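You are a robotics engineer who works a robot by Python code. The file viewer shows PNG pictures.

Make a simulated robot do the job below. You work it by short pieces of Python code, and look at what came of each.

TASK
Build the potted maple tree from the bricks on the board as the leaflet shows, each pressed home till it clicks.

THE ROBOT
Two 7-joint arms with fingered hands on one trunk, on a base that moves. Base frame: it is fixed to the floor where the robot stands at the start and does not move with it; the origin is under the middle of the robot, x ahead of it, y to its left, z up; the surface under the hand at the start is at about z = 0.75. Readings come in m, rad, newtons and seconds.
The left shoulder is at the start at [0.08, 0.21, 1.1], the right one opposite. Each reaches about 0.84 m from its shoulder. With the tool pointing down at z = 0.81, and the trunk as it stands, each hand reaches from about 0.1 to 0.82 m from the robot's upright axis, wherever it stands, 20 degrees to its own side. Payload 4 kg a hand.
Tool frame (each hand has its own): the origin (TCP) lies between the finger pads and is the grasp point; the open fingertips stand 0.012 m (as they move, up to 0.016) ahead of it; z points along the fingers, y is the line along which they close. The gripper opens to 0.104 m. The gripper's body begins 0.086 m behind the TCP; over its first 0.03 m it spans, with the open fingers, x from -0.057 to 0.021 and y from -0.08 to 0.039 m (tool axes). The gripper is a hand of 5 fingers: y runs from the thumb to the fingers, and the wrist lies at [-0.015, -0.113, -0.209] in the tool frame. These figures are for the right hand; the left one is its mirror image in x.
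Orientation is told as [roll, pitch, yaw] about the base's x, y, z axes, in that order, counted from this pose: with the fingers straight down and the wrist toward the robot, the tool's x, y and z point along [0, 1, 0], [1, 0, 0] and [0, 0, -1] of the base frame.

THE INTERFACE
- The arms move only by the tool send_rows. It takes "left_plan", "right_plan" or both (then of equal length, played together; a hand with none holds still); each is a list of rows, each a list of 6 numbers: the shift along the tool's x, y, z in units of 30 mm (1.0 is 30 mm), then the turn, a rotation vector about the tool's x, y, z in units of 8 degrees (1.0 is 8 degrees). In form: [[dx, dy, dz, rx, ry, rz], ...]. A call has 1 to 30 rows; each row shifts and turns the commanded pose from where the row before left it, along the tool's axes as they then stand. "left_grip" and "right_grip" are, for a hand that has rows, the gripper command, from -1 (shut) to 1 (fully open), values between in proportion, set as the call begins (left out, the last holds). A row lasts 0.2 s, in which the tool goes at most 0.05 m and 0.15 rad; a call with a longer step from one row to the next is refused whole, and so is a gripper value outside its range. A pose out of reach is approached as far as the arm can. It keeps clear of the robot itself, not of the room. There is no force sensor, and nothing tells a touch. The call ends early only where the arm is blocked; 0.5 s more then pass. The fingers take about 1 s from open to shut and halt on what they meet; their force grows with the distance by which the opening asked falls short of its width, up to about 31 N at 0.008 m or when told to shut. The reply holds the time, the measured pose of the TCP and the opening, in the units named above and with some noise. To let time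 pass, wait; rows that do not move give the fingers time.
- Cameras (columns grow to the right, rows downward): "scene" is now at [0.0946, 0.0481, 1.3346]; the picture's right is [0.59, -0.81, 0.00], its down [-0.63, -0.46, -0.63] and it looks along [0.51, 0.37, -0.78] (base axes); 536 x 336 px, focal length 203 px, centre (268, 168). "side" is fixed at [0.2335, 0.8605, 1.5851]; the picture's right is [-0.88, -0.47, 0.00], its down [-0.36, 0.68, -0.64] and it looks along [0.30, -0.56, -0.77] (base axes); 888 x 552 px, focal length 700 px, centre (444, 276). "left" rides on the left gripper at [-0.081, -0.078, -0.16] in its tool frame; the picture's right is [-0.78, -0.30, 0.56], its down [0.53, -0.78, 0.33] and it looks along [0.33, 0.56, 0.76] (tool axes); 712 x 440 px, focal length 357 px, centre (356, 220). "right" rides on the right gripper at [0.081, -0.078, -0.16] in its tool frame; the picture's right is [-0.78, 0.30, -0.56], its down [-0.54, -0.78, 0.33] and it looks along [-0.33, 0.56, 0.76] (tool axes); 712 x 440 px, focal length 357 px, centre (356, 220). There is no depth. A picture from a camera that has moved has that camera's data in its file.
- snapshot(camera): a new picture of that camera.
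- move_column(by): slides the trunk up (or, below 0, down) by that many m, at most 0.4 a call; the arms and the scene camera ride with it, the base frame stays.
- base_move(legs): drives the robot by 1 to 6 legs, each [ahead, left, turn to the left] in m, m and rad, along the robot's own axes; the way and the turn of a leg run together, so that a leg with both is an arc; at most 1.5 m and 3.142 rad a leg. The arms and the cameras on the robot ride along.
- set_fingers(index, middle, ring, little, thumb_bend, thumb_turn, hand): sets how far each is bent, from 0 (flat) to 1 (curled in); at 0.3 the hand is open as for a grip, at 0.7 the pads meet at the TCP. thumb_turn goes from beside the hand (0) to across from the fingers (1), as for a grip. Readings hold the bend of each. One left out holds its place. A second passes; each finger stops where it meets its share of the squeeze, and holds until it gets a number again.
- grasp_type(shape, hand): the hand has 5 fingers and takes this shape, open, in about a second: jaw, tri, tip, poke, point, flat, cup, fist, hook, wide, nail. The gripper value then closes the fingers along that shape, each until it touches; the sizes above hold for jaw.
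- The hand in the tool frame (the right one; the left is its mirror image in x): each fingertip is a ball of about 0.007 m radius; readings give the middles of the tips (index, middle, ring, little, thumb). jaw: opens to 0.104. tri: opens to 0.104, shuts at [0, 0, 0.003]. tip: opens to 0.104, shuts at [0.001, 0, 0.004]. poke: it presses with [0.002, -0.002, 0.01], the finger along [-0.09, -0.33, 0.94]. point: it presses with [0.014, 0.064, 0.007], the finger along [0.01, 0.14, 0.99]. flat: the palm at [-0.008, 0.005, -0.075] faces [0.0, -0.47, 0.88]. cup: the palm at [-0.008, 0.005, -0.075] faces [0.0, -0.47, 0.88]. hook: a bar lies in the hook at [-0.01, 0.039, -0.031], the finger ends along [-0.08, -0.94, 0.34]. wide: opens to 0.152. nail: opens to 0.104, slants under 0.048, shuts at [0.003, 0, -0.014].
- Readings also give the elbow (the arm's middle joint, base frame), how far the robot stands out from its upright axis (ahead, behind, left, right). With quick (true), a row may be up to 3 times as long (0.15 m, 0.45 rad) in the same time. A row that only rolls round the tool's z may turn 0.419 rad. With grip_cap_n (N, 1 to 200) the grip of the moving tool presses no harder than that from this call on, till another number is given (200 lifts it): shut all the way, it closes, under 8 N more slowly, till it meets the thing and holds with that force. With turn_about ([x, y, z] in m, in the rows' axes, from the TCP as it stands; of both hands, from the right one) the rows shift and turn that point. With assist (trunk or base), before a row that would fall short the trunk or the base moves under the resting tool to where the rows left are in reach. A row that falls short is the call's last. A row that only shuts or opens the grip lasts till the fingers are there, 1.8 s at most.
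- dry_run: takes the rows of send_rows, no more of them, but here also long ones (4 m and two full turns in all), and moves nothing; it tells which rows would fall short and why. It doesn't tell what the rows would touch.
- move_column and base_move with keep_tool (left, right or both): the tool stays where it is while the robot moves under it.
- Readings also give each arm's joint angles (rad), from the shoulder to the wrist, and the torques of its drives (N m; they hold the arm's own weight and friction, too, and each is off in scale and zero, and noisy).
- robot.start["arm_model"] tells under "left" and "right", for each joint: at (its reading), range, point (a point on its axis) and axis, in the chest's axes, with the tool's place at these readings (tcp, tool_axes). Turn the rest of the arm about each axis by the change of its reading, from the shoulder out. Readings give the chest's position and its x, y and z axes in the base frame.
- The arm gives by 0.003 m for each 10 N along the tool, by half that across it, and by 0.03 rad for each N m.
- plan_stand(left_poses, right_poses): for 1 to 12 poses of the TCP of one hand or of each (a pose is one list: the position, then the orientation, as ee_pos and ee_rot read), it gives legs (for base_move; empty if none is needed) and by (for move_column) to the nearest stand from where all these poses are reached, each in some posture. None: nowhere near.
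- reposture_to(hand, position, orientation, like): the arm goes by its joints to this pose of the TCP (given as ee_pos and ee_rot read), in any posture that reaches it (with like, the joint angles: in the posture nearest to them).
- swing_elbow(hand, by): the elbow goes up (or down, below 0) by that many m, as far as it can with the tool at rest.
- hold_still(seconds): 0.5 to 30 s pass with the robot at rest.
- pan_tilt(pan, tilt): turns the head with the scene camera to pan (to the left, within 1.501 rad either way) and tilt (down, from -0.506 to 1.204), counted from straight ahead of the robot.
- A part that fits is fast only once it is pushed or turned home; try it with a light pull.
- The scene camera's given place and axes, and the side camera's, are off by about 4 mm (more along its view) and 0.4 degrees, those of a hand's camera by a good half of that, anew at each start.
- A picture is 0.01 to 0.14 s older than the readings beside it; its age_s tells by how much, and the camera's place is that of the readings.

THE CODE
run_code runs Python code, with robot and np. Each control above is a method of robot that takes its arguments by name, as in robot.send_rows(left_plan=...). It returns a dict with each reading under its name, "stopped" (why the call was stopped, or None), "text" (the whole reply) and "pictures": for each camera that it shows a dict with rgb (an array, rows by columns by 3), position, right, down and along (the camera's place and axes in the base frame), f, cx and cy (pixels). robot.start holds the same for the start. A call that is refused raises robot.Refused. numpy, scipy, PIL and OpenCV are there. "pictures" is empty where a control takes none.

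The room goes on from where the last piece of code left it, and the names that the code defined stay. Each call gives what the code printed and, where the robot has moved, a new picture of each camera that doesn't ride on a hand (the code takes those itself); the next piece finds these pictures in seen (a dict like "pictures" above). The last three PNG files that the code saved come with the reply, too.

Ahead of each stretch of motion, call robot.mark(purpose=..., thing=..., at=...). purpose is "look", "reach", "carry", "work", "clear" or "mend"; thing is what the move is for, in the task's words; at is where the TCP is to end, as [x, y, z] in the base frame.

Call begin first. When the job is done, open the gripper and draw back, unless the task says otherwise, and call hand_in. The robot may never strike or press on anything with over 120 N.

Request:
begin()

```text
The code runs in /workdir/runs/start0.
clock: 0.0
left_ee_pos: [0.3376, 0.4654, 1.0315]
left_ee_rot: [-0.002, 0.001, 0.0]
left_gripper_width: 0.1033
left_shape: jaw
left_bend: [0.3, 0.3, 0.3, 0.3, 0.3, 0.97]
left_fingertips: [[-0.0061, 0.0577, 0.0029], [0.0108, 0.059, 0.0031], [0.0279, 0.0609, -0.0002], [0.043, 0.0573, -0.0188], [-0.0002, -0.0591, 0.0012]]
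left_joint angles: [1.51, 1.197, -0.494, 1.824, 1.318, -2.012, -0.056]
left_joint torques: [0.16, 11.37, 2.74, 0.59, 0.11, 0.86, 0.05]
left_elbow: [0.0916, 0.4843, 0.9744]
right_ee_pos: [0.4519, 0.056, 1.0107]
right_ee_rot: [-0.002, 0.003, 0.0]
right_gripper_width: 0.1037
right_shape: jaw
right_bend: [0.3, 0.3, 0.3, 0.3, 0.3, 0.97]
right_fingertips: [[0.0068, 0.0579, 0.0031], [-0.0109, 0.0588, 0.0032], [-0.0269, 0.059, -0.0003], [-0.0432, 0.0573, -0.0187], [-0.0001, -0.0587, 0.0014]]
right_joint angles: [-1.021, 1.105, 0.325, 1.651, -0.834, -2.012, 0.15]
right_joint torques: [-0.92, 13.2, -1.75, 3.29, -0.08, 0.61, -0.07]
right_elbow: [0.2086, 0.0102, 0.95]
trunk travel left (down, up): [-0.475, 0.365]
robot x, y, heading: [-0.0001, -0.0007, 0.004]
stands out: [0.528, 0.27, 0.549, 0.296]
chest position: [0.0021, 0.0033, 1.1005]
chest axes: [[1.0, 0.0, -0.0018], [0.0, 1.0, -0.0021], [0.0018, 0.0021, 1.0]]
head pan, tilt: [0.63, 0.888]
at 0 s; pictures: scene, side
```

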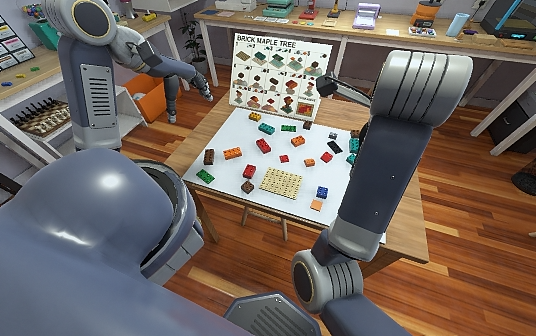

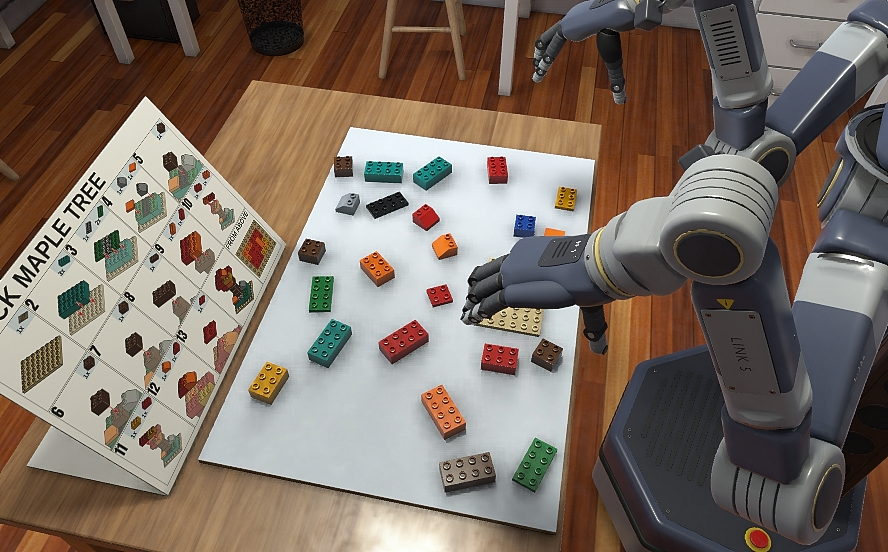

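```python
from PIL import Image
import os, json
print(os.getcwd())
print(robot.start.keys())
def save(p,name,scale=1,crop=None):
    im=Image.fromarray(p['rgb'] if isinstance(p,dict) else p)
    if crop: im=im.crop(crop)
    if scale!=1: im=im.resize((int(im.width*scale),int(im.height*scale)),Image.LANCZOS)
    im.save(name)
P={}
for c in ['scene','side','left','right']:
    r=robot.snapshot(camera=c)
    P[c]=r['pictures'][c]
    print(c,{k:v for k,v in P[c].items() if k!='rgb'})
print(r.keys())
print(r['text'])
print(robot.start['arm_model'])
save(P['left'],'left.png',2);save(P['right'],'right.png',2);save(P['scene'],'scene.png',5,(160,20,400,250))
```

```text
/workdir/runs/start0
dict_keys(['stopped', 'text', 'clock', 'left_ee_pos', 'left_ee_rot', 'left_gripper_width', 'left_shape', 'left_bend', 'left_fingertips', 'left_joint angles', 'left_joint torques', 'left_elbow', 'right_ee_pos', 'right_ee_rot', 'right_gripper_width', 'right_shape', 'right_bend', 'right_fingertips', 'right_joint angles', 'right_joint torques', 'right_elbow', 'trunk travel left (down, up)', 'robot x, y, heading', 'stands out', 'chest position', 'chest axes', 'head pan, tilt', 'pictures', 'arm_model'])
scene {'position': array([0.0946, 0.0481, 1.3346]), 'right': array([ 5.889e-01, -8.082e-01,  6.000e-04]), 'down': array([-0.6285, -0.4585, -0.6283]), 'along': array([ 0.5081,  0.3696, -0.778 ]), 'f': 202.6, 'cx': 268.0, 'cy': 168.0, 'age_s': 0.041}
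side {'position': array([0.2335, 0.8605, 1.5851]), 'right': array([-0.8841, -0.4673,  0.    ]), 'down': array([-0.36  ,  0.6811, -0.6376]), 'along': array([ 0.2979, -0.5637, -0.7704]), 'f': 700.2, 'cx': 444.0, 'cy': 276.0, 'age_s': 0.1}
left {'position': array([0.2599, 0.385 , 1.1925]), 'right': array([-0.297 , -0.776 , -0.5565]), 'down': array([-0.7766,  0.5353, -0.332 ]), 'along': array([ 0.5555,  0.3336, -0.7617]), 'f': 356.9, 'cx': 356.0, 'cy': 220.0, 'age_s': 0.044}
right {'position': array([0.3737, 0.1385, 1.1703]), 'right': array([ 0.2969, -0.7748,  0.5582]), 'down': array([-0.7769, -0.5359, -0.3305]), 'along': array([ 0.5552, -0.3356, -0.761 ]), 'f': 356.9, 'cx': 356.0, 'cy': 220.0, 'age_s': 0.042}
dict_keys(['stopped', 'text', 'taken', 'pictures'])
taken
{'left': {'at': [1.50919, 1.19712, -0.4941, 1.82422, 1.3172, -2.01236, -0.05568], 'range': [[-1.8675, 1.8675], [-1.15192, 2.16421], [-2.56563, 2.56563], [0.03491, 2.56563], [-2.86234, 2.86234], [-2.00713, 2.00713], [-3.00197, 3.00197]], 'point': [[0.0779, 0.2076, 0.0707], [0.078, 0.2077, 0.0007], [0.0832, 0.2914, -0.032], [0.0856, 0.4809, -0.1247], [0.1263, 0.466, -0.0367], [0.2204, 0.4757, 0.144], [0.2627, 0.4759, 0.0882]], 'axis': [[-0.0018, -0.0021, 1.0], [0.9981, -0.0615, 0.0017], [-0.0579, -0.93, 0.363], [0.8688, -0.2261, -0.4405], [-0.4615, -0.0475, -0.8859], [0.0444, -0.9986, 0.0304], [-0.6038, -0.0025, 0.7971]], 'slides': [False, False, False, False, False, False, False], 'tcp': [0.3344, 0.4614, -0.065], 'tool_axes': [[-0.0001, 1.0, 0.0031], [1.0, 0.0001, 0.0025], [0.0025, 0.0031, -1.0]]}, 'right': {'at': [-1.02189, 1.10392, 0.32463, 1.65108, -0.83374, -2.01271, 0.15062], 'range': [[-1.8675, 1.8675], [-1.15192, 2.16421], [-2.56563, 2.56563], [0.03491, 2.56563], [-2.86234, 2.86234], [-2.00713, 2.00713], [-3.00197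, 3.00197]], 'point': [[0.0779, -0.2124, 0.0698], [0.078, -0.2123, -0.0002], [0.12, -0.1436, -0.0405], [0.2082, 0.0126, -0.1515], [0.2417, 0.01, -0.0593], [0.3343, 0.0373, 0.1204], [0.3766, 0.0374, 0.0646]], 'axis': [[0.0018, 0.0021, -1.0], [0.8531, -0.5218, 0.0005], [0.4667, 0.7627, -0.4477], [0.7342, -0.6164, -0.2847], [0.4541, 0.1339, 0.8808], [0.1196, -0.9889, 0.0887], [0.6039, 0.0015, -0.7971]], 'slides': [False, False, False, False, False, False, False], 'tcp': [0.4483, 0.0527, -0.0885], 'tool_axes': [[-0.0001, 1.0, 0.0019], [1.0, 0.0001, 0.0026], [0.0026, 0.0019, -1.0]]}}
at 0 s; pictures: left.png, right.png, scene.png
```

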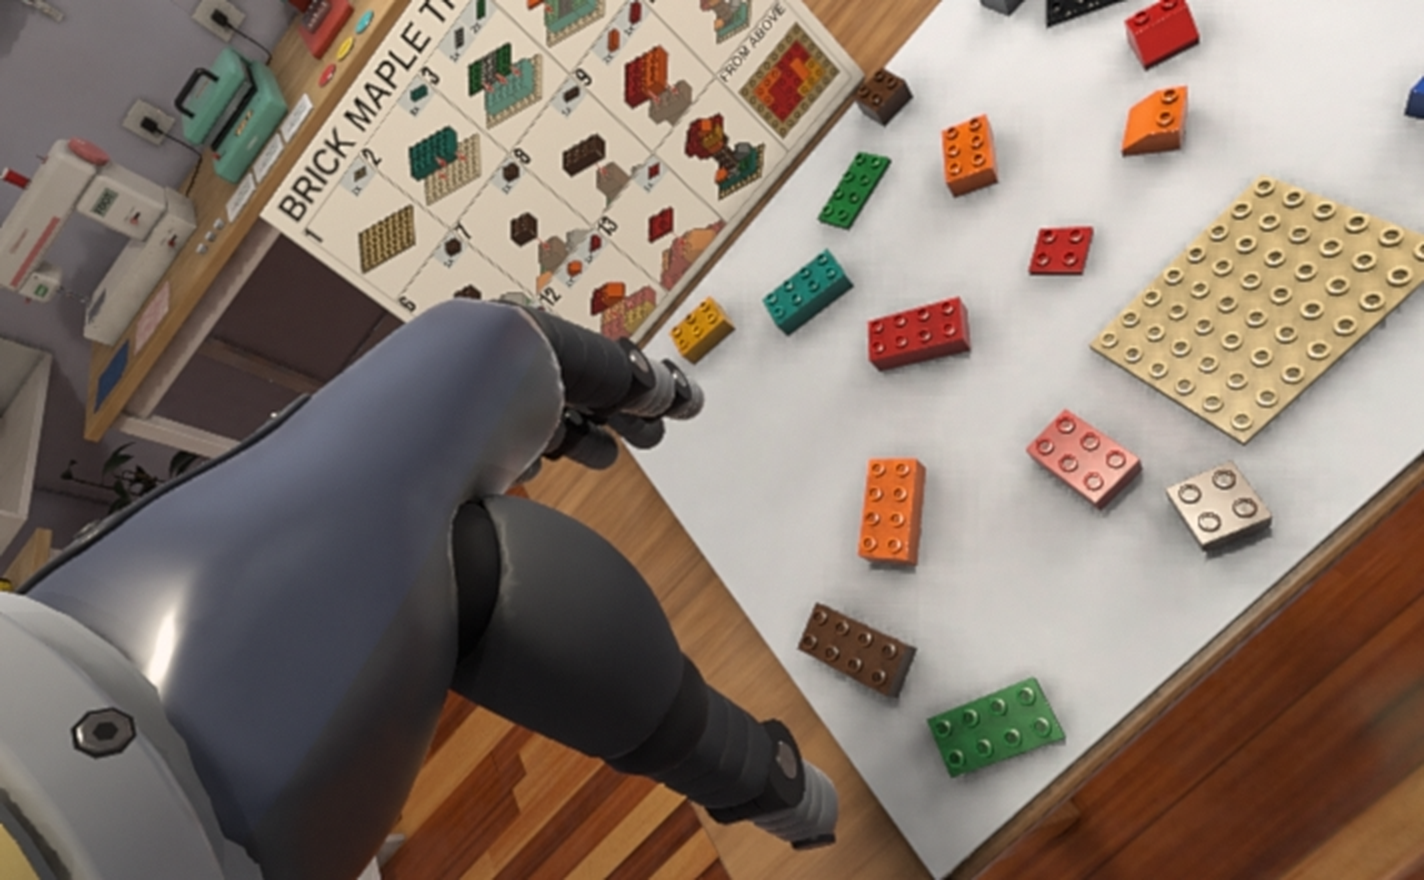

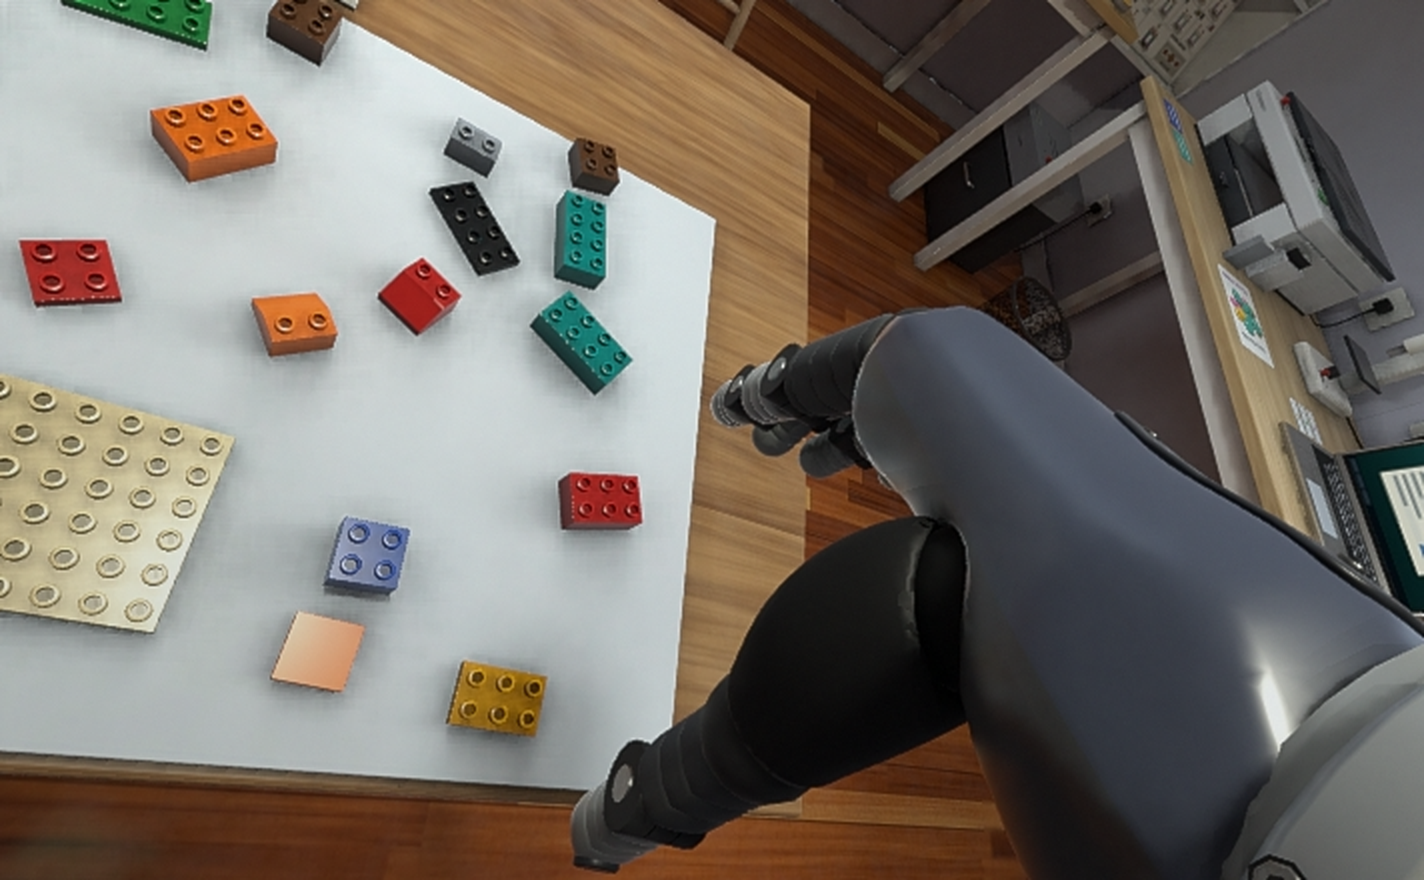

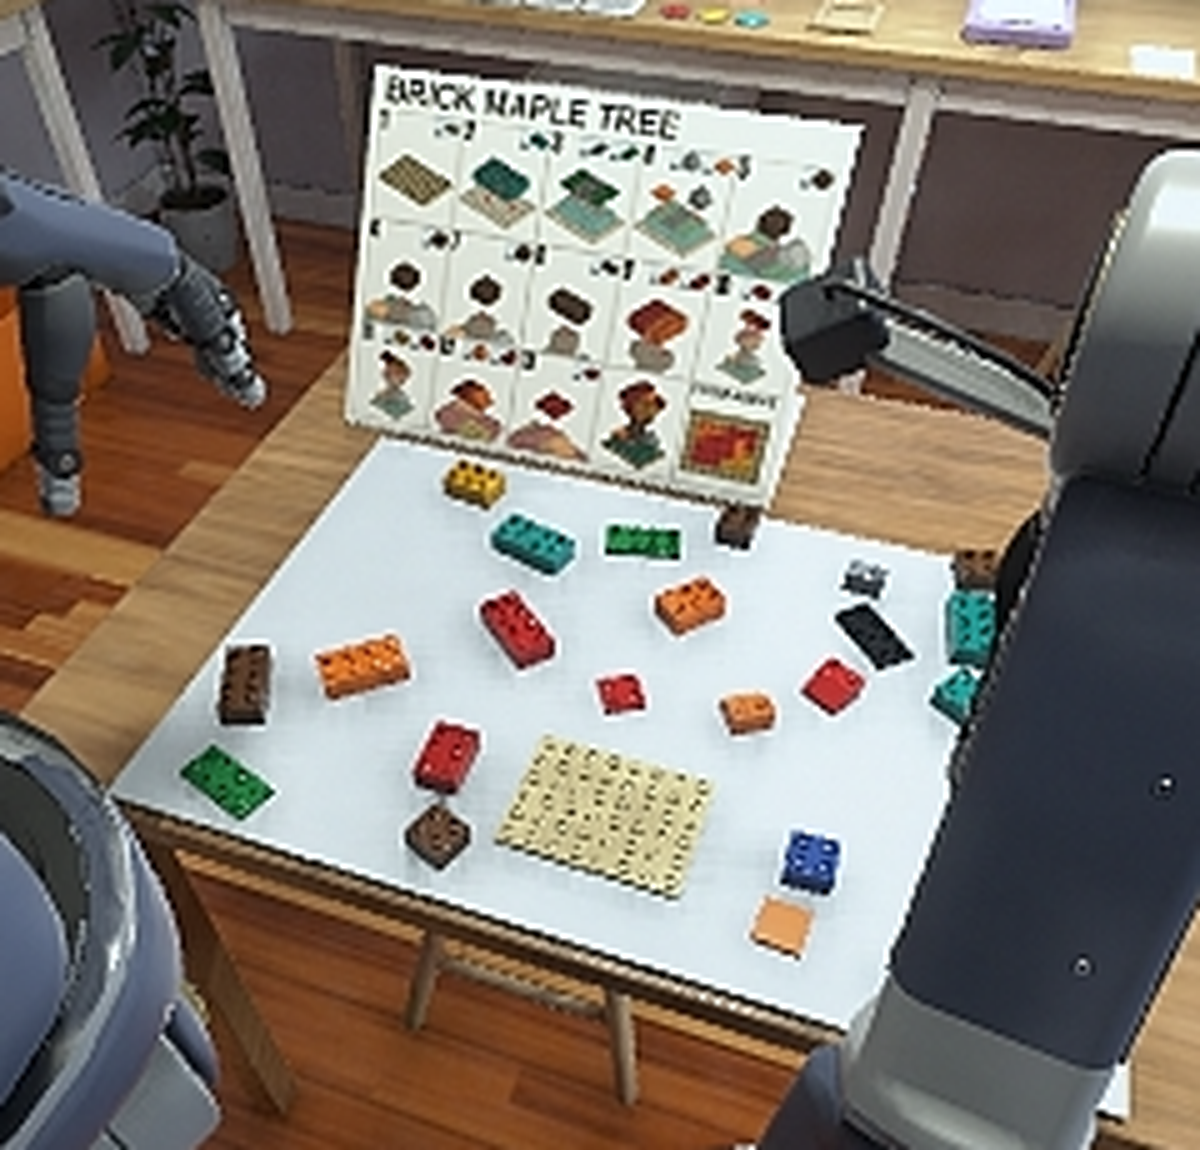

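```python
import cv2
def snap(c,n=1):
    acc=None
    for i in range(n):
        p=robot.snapshot(camera=c)['pictures'][c]
        acc=p['rgb'].astype(float) if acc is None else acc+p['rgb']
    q=dict(p); q['rgb']=np.clip(acc/n+0.5,0,255).astype(np.uint8); return q
for c in ['side','left','right','scene']:
    P[c]=snap(c,6)
P0=dict(P)
def ray(p,u,v):
    d=p['along']+p['right']*(u-p['cx'])/p['f']+p['down']*(v-p['cy'])/p['f']
    return d/np.linalg.norm(d)
def onz(p,u,v,z):
    d=ray(p,u,v); return p['position']+d*(z-p['position'][2])/d[2]
def proj(p,X):
    X=np.asarray(X,float)-p['position']
    a=X@p['along']
    return np.stack([p['cx']+p['f']*(X@p['right'])/a,p['cy']+p['f']*(X@p['down'])/a],-1)
def tri(obs):
    A=np.zeros((3,3));b=np.zeros(3)
    for p,u,v in obs:
        d=ray(p,u,v);M=np.eye(3)-np.outer(d,d);A+=M;b+=M@p['position']
    X=np.linalg.solve(A,b)
    return X,[np.round(proj(p,X)-[u,v],1) for p,u,v in obs]
save(P['side'],'side.png',4,(0,80,300,510))
save(P['left'],'left.png',5,(120,0,440,190))
save(P['side'],'side2.png',2.5,(180,110,630,540))
```

```text
at 0 s; pictures: side.png, left.png, side2.png
```

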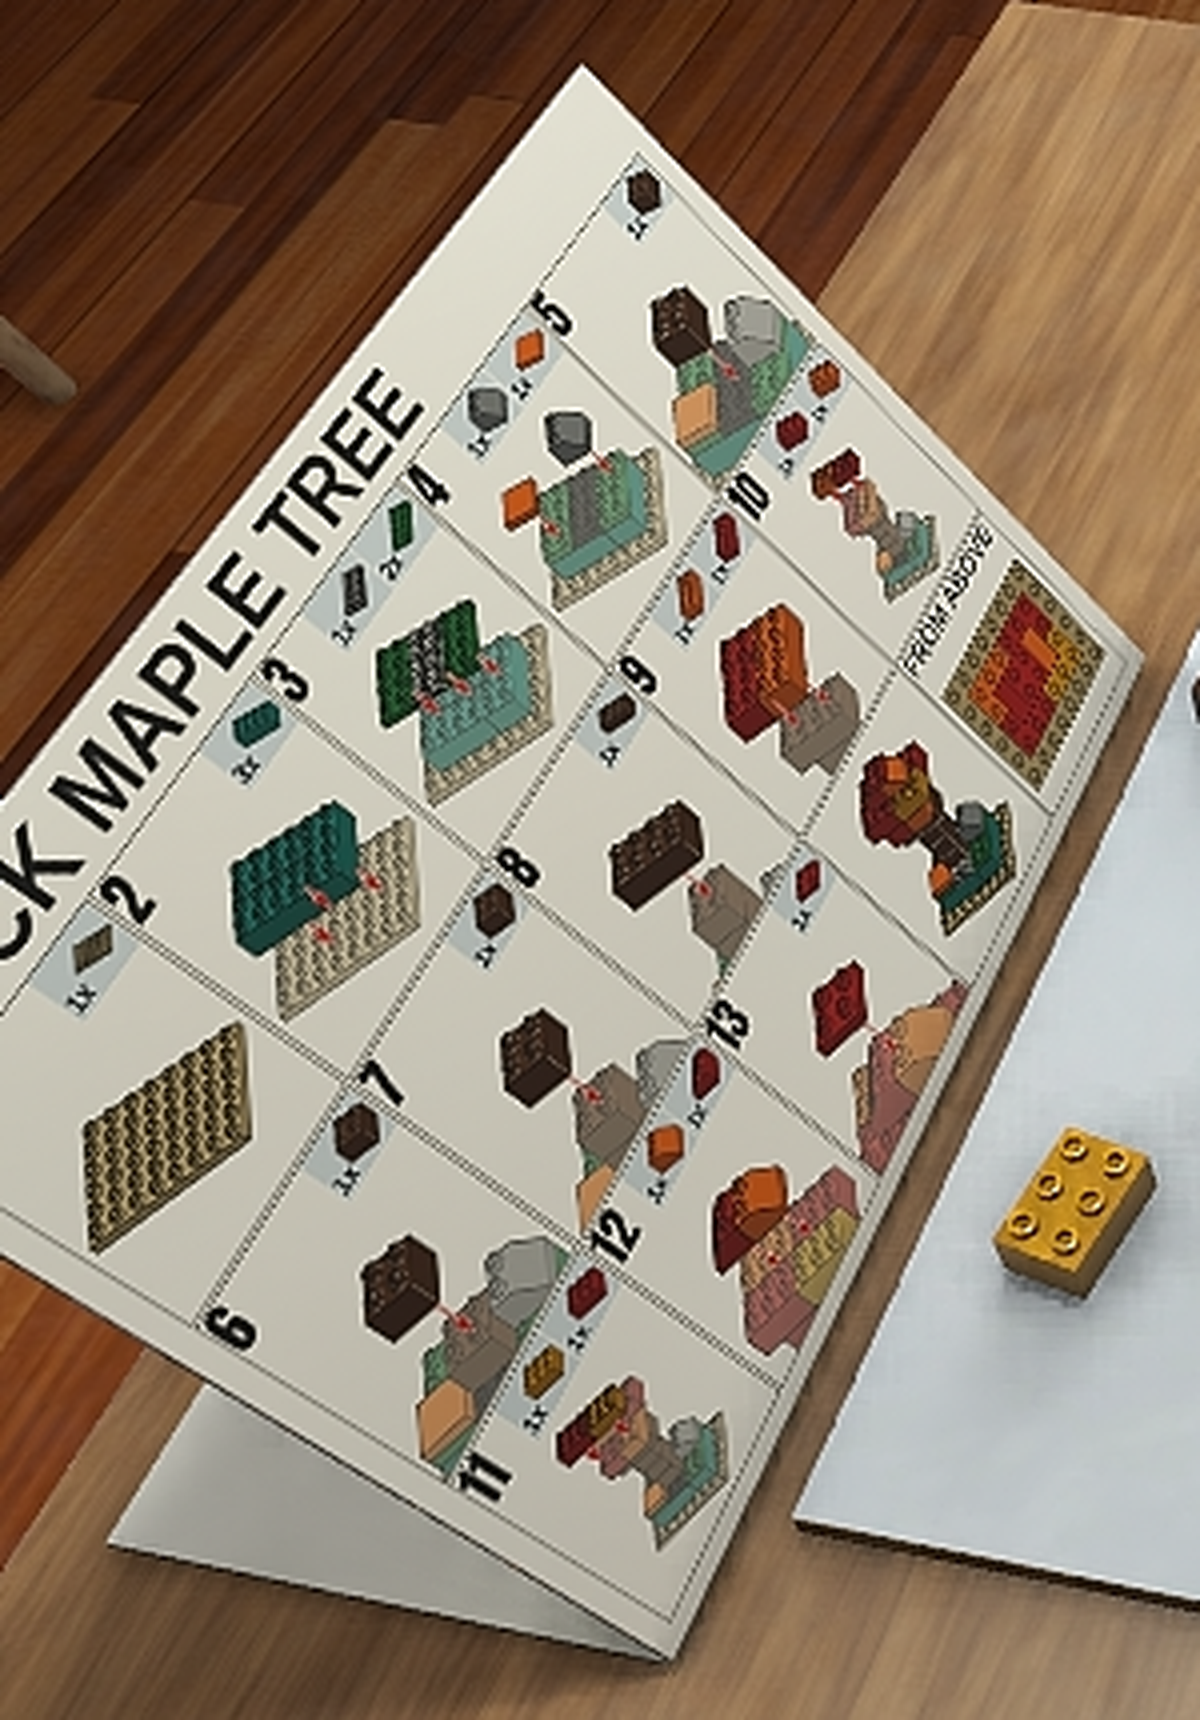

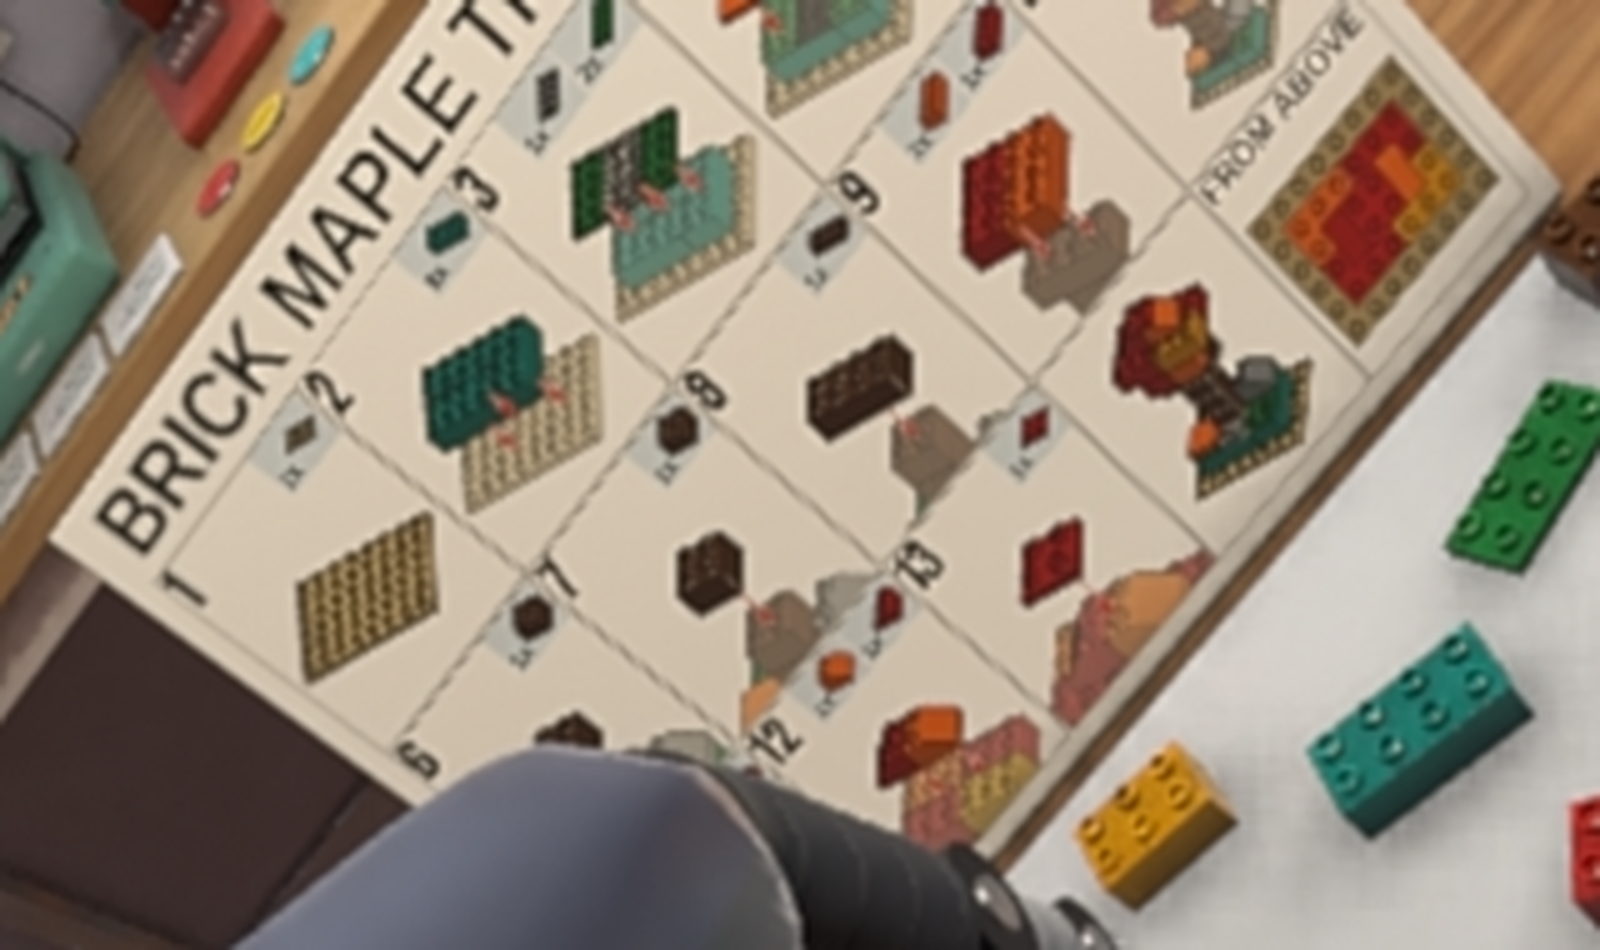

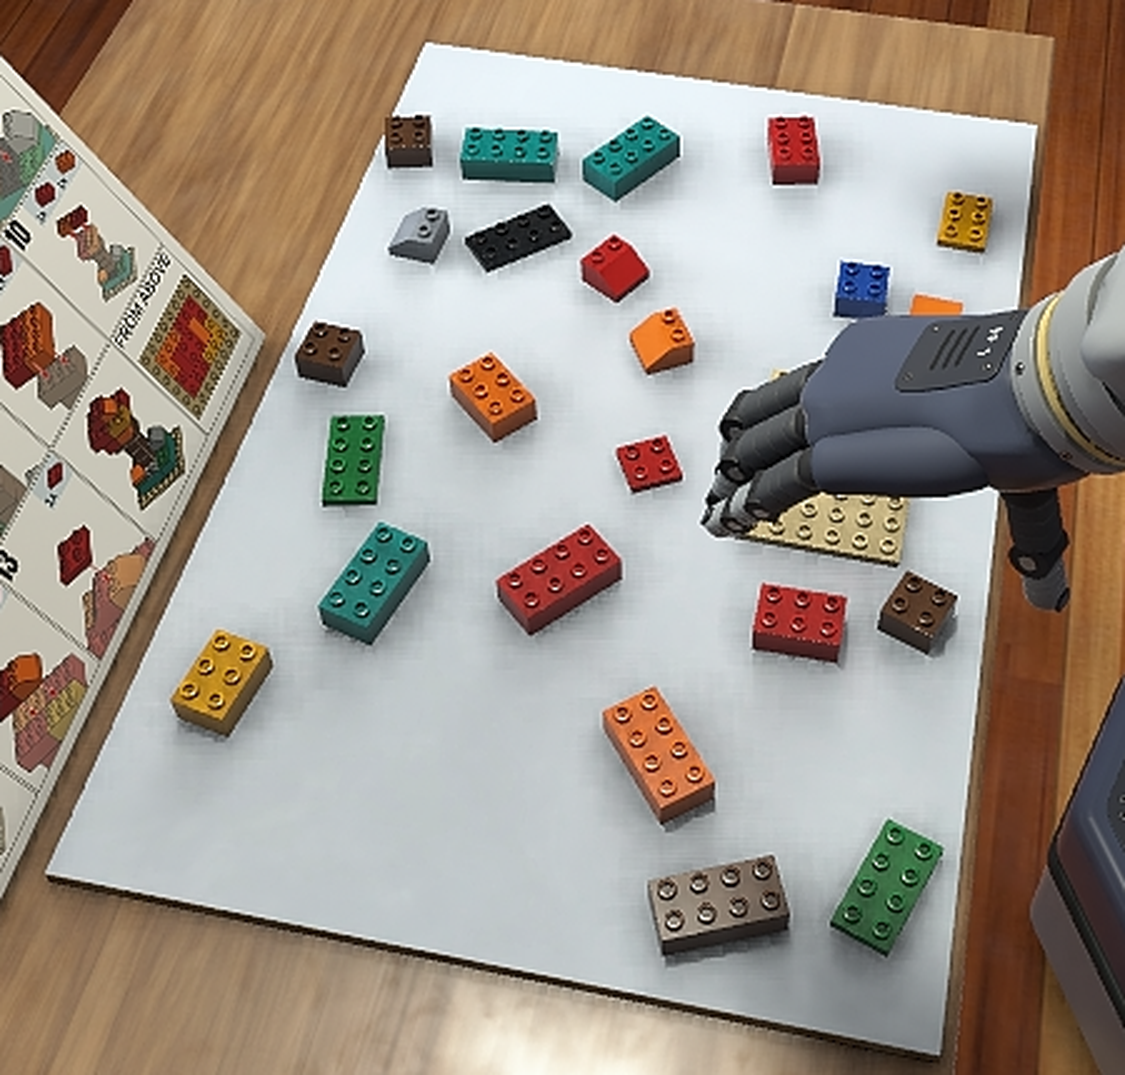

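```python
S,L,R,C=P['side'],P['left'],P['right'],P['scene']
TR=tri([(S,145.5,96.3),(C,332.6,45.6)]);print(TR)
BR=tri([(S,285.8,243.8),(C,314,121),(L,432,37.4)]);print(BR)
BL=tri([(S,168,495.5),(C,229,104.4)]);print(BL)
TL=tri([(L,130,108),(C,235.2,33.2)]);print(TL)
TR,BR,BL,TL=TR[0],BR[0],BL[0],TL[0]
def rect(p,o,ex,ey,W,H):
    u,v=np.meshgrid(np.arange(W)/W,np.arange(H)/H)
    X=o+u[...,None]*ex+v[...,None]*ey
    uv=proj(p,X).astype(np.float32)-0.5
    return cv2.remap(p['rgb'],uv[...,0],uv[...,1],cv2.INTER_CUBIC)
ex=(BR-BL+TR-TL)/2; ey=(BL-TL+BR-TR)/2; o=(TL+TR+BL+BR)/4-ex/2-ey/2
print(np.linalg.norm(ex),np.linalg.norm(ey),ex,ey)
W=1800;H=int(W*np.linalg.norm(ey)/np.linalg.norm(ex))
save(rect(S,o,ex,ey,W,H),'a.png');save(rect(L,o,ex,ey,W,H),'b.png')
```

```text
(array([0.94963908, 0.35710857, 1.01834098]), [array([0.1, 0.2]), array([ 0.1, -0.1])])
(array([0.80807546, 0.31621435, 0.75814549]), [array([-1.1,  0.6]), array([-0.8,  0.4]), array([ 1.1, -2.9])])
(array([0.68953202, 0.71867494, 0.75281471]), [array([0.7, 1. ]), array([ 0.2, -0.2])])
(array([0.83927141, 0.77026542, 1.01268393]), [array([0.6, 0.2]), array([-0.1, -0.2])])
0.42360147323068253 0.3016115696076258 [ 0.11445556 -0.40780872  0.00549392] [-0.1456515  -0.04624235 -0.26003235]
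at 0 s; pictures: a.png, b.png
```

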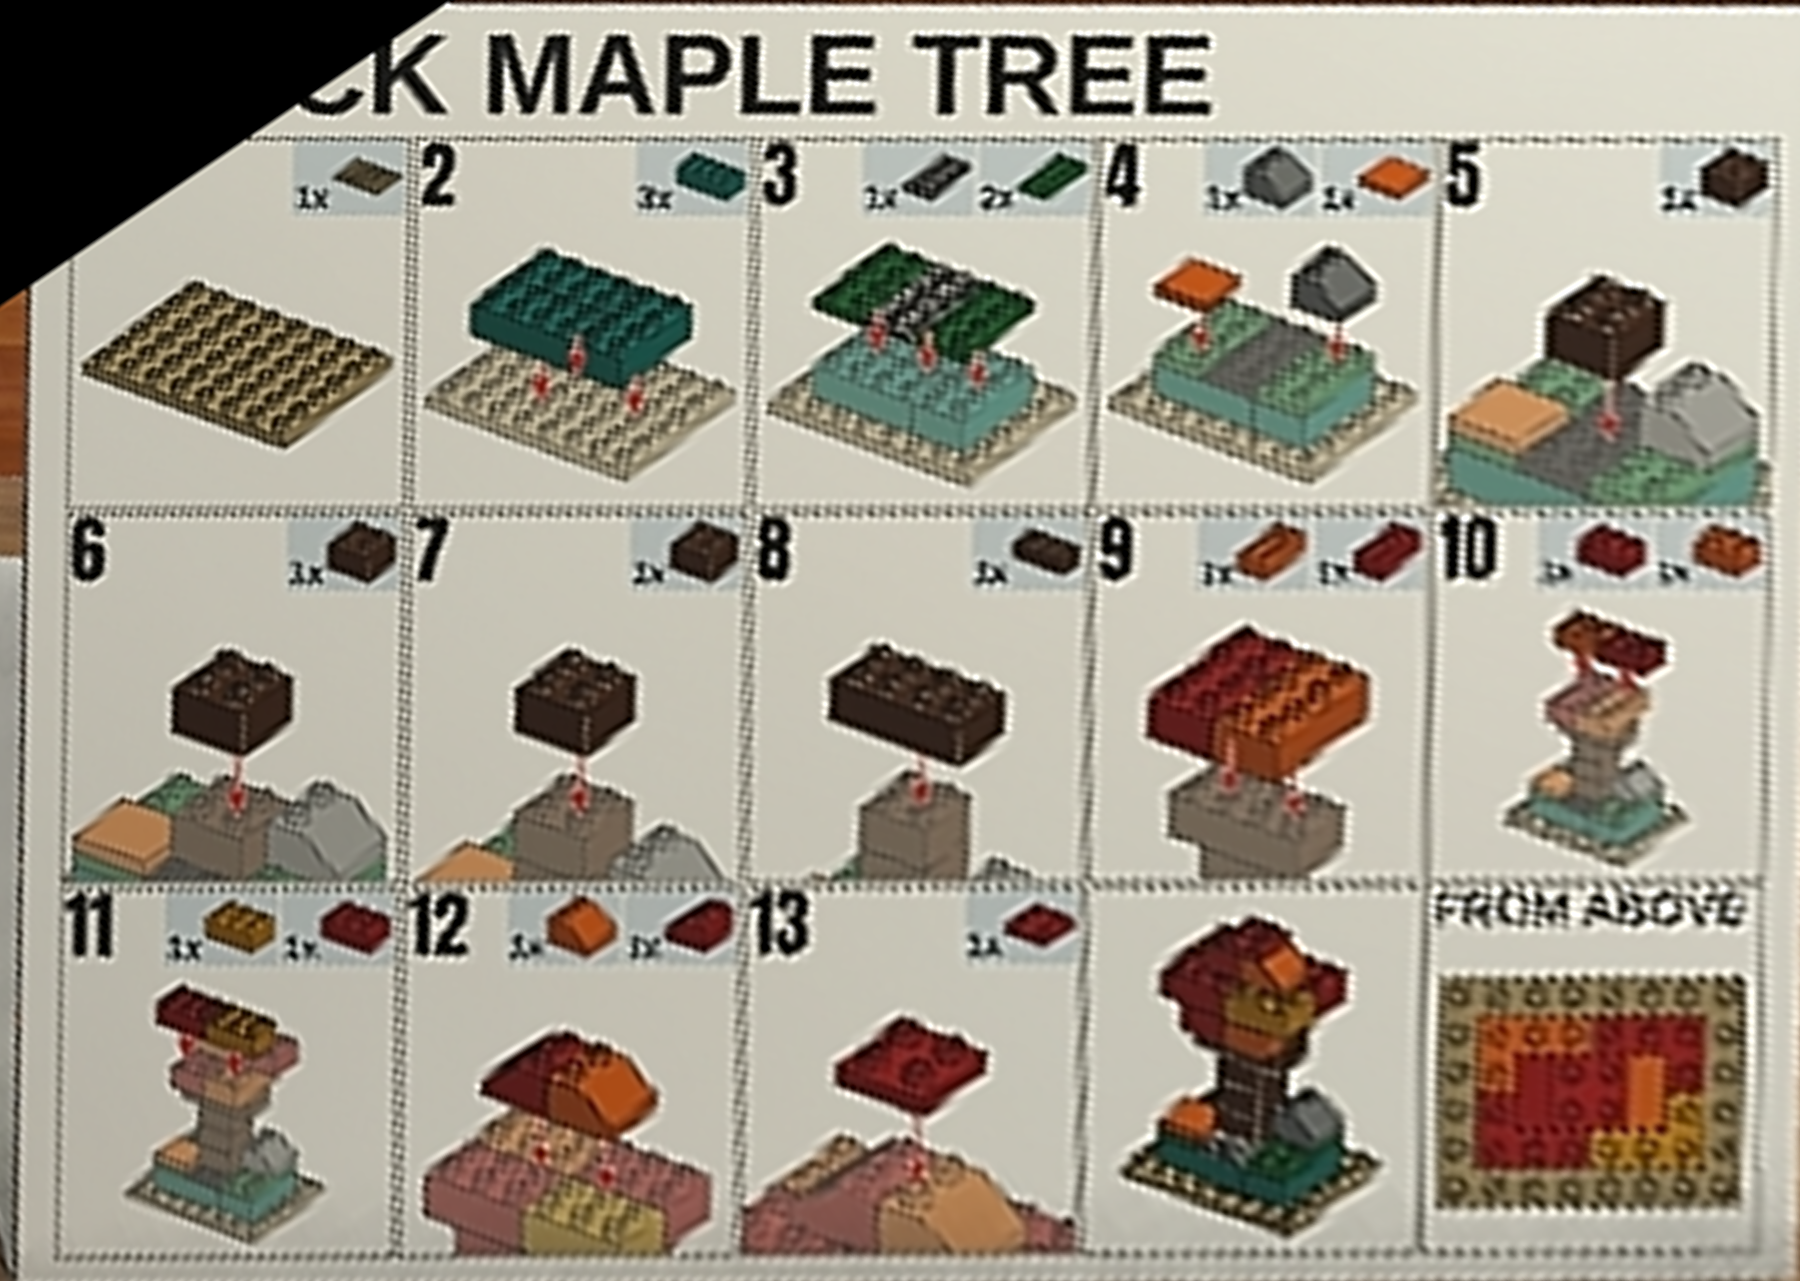

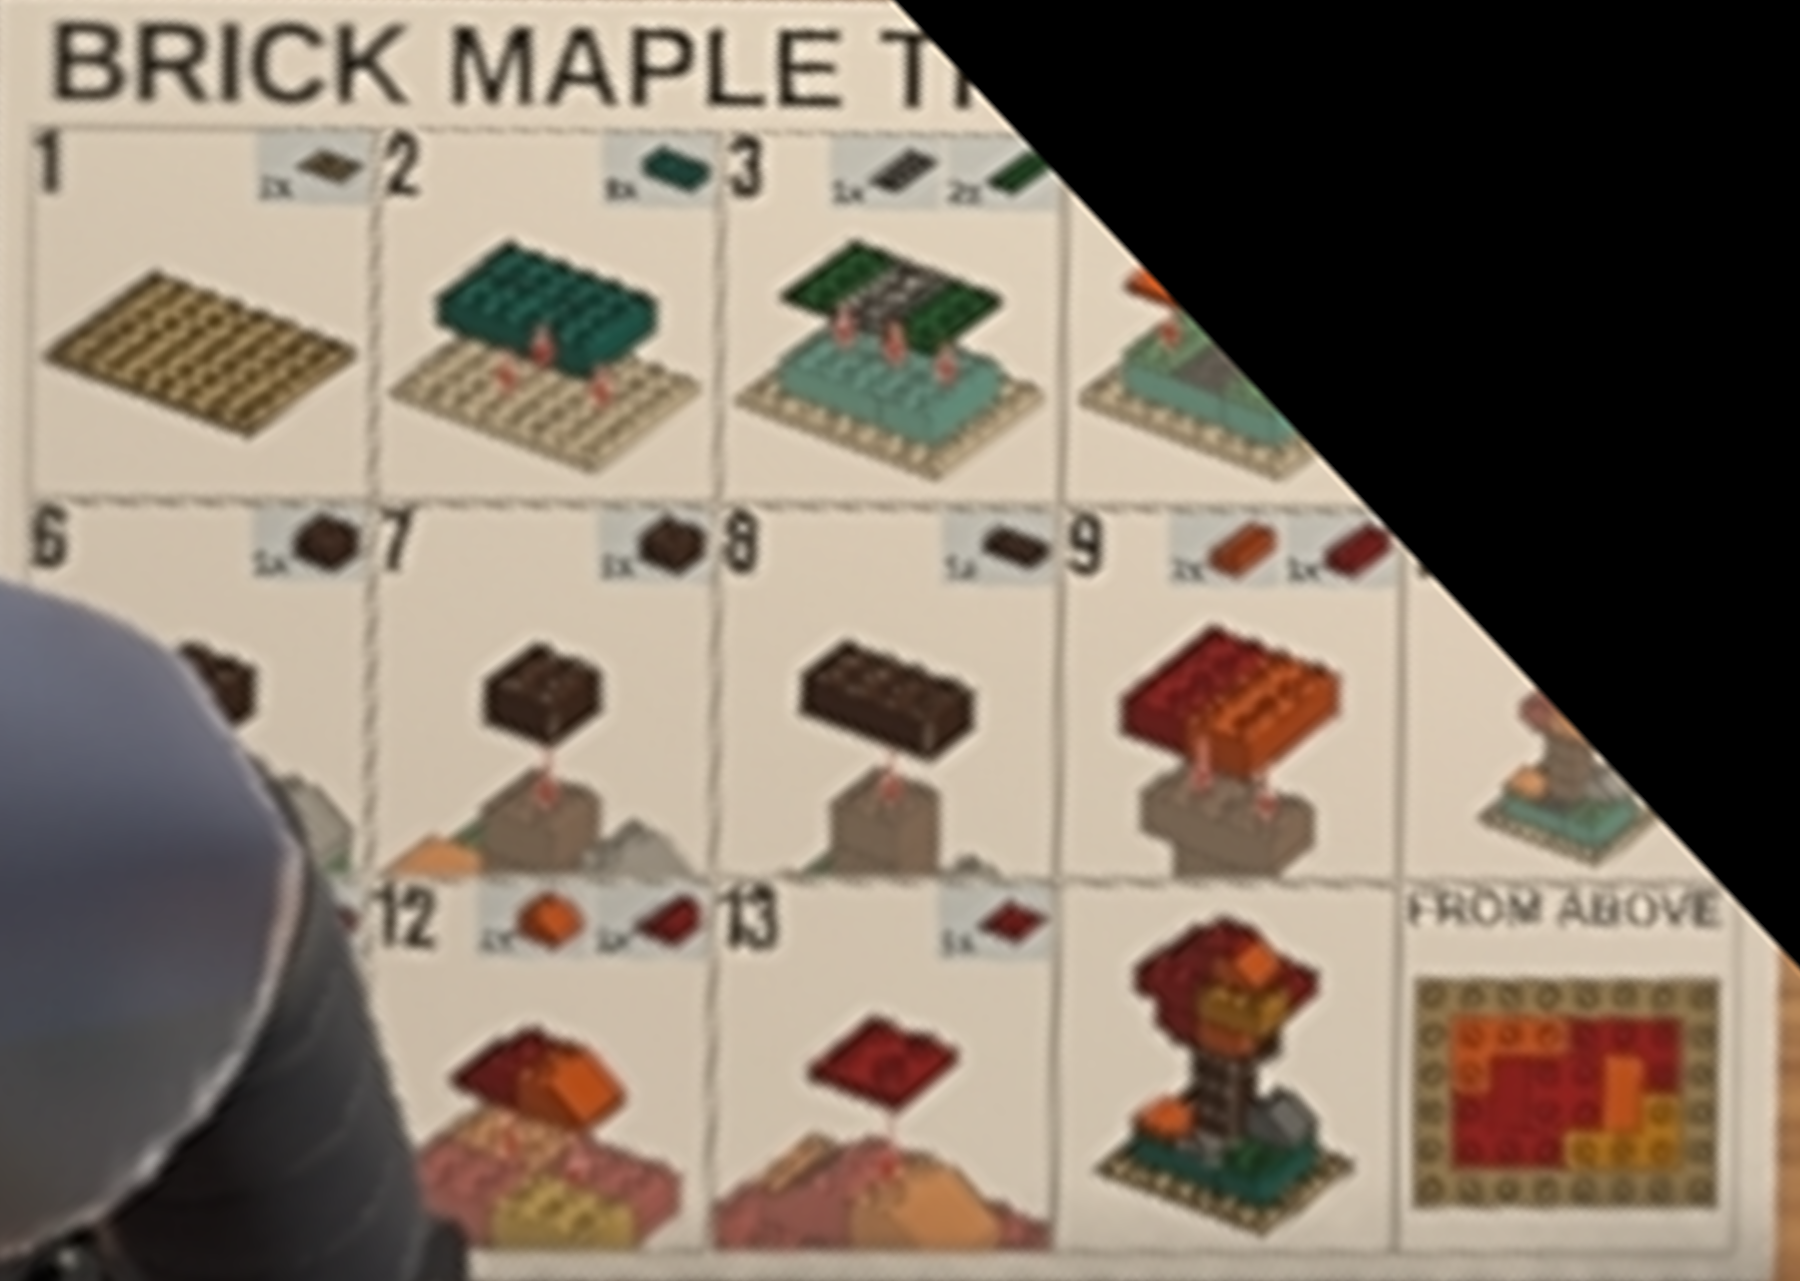

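```python
A=rect(S,o,ex,ey,W,H)
save(A,'a.png',2.2,(1090,130,1790,520))
save(R,'b.png',4,(0,0,360,400))
save(L,'c.png',4,(360,0,712,420))
```

```text
at 0 s; pictures: a.png, b.png, c.png
```

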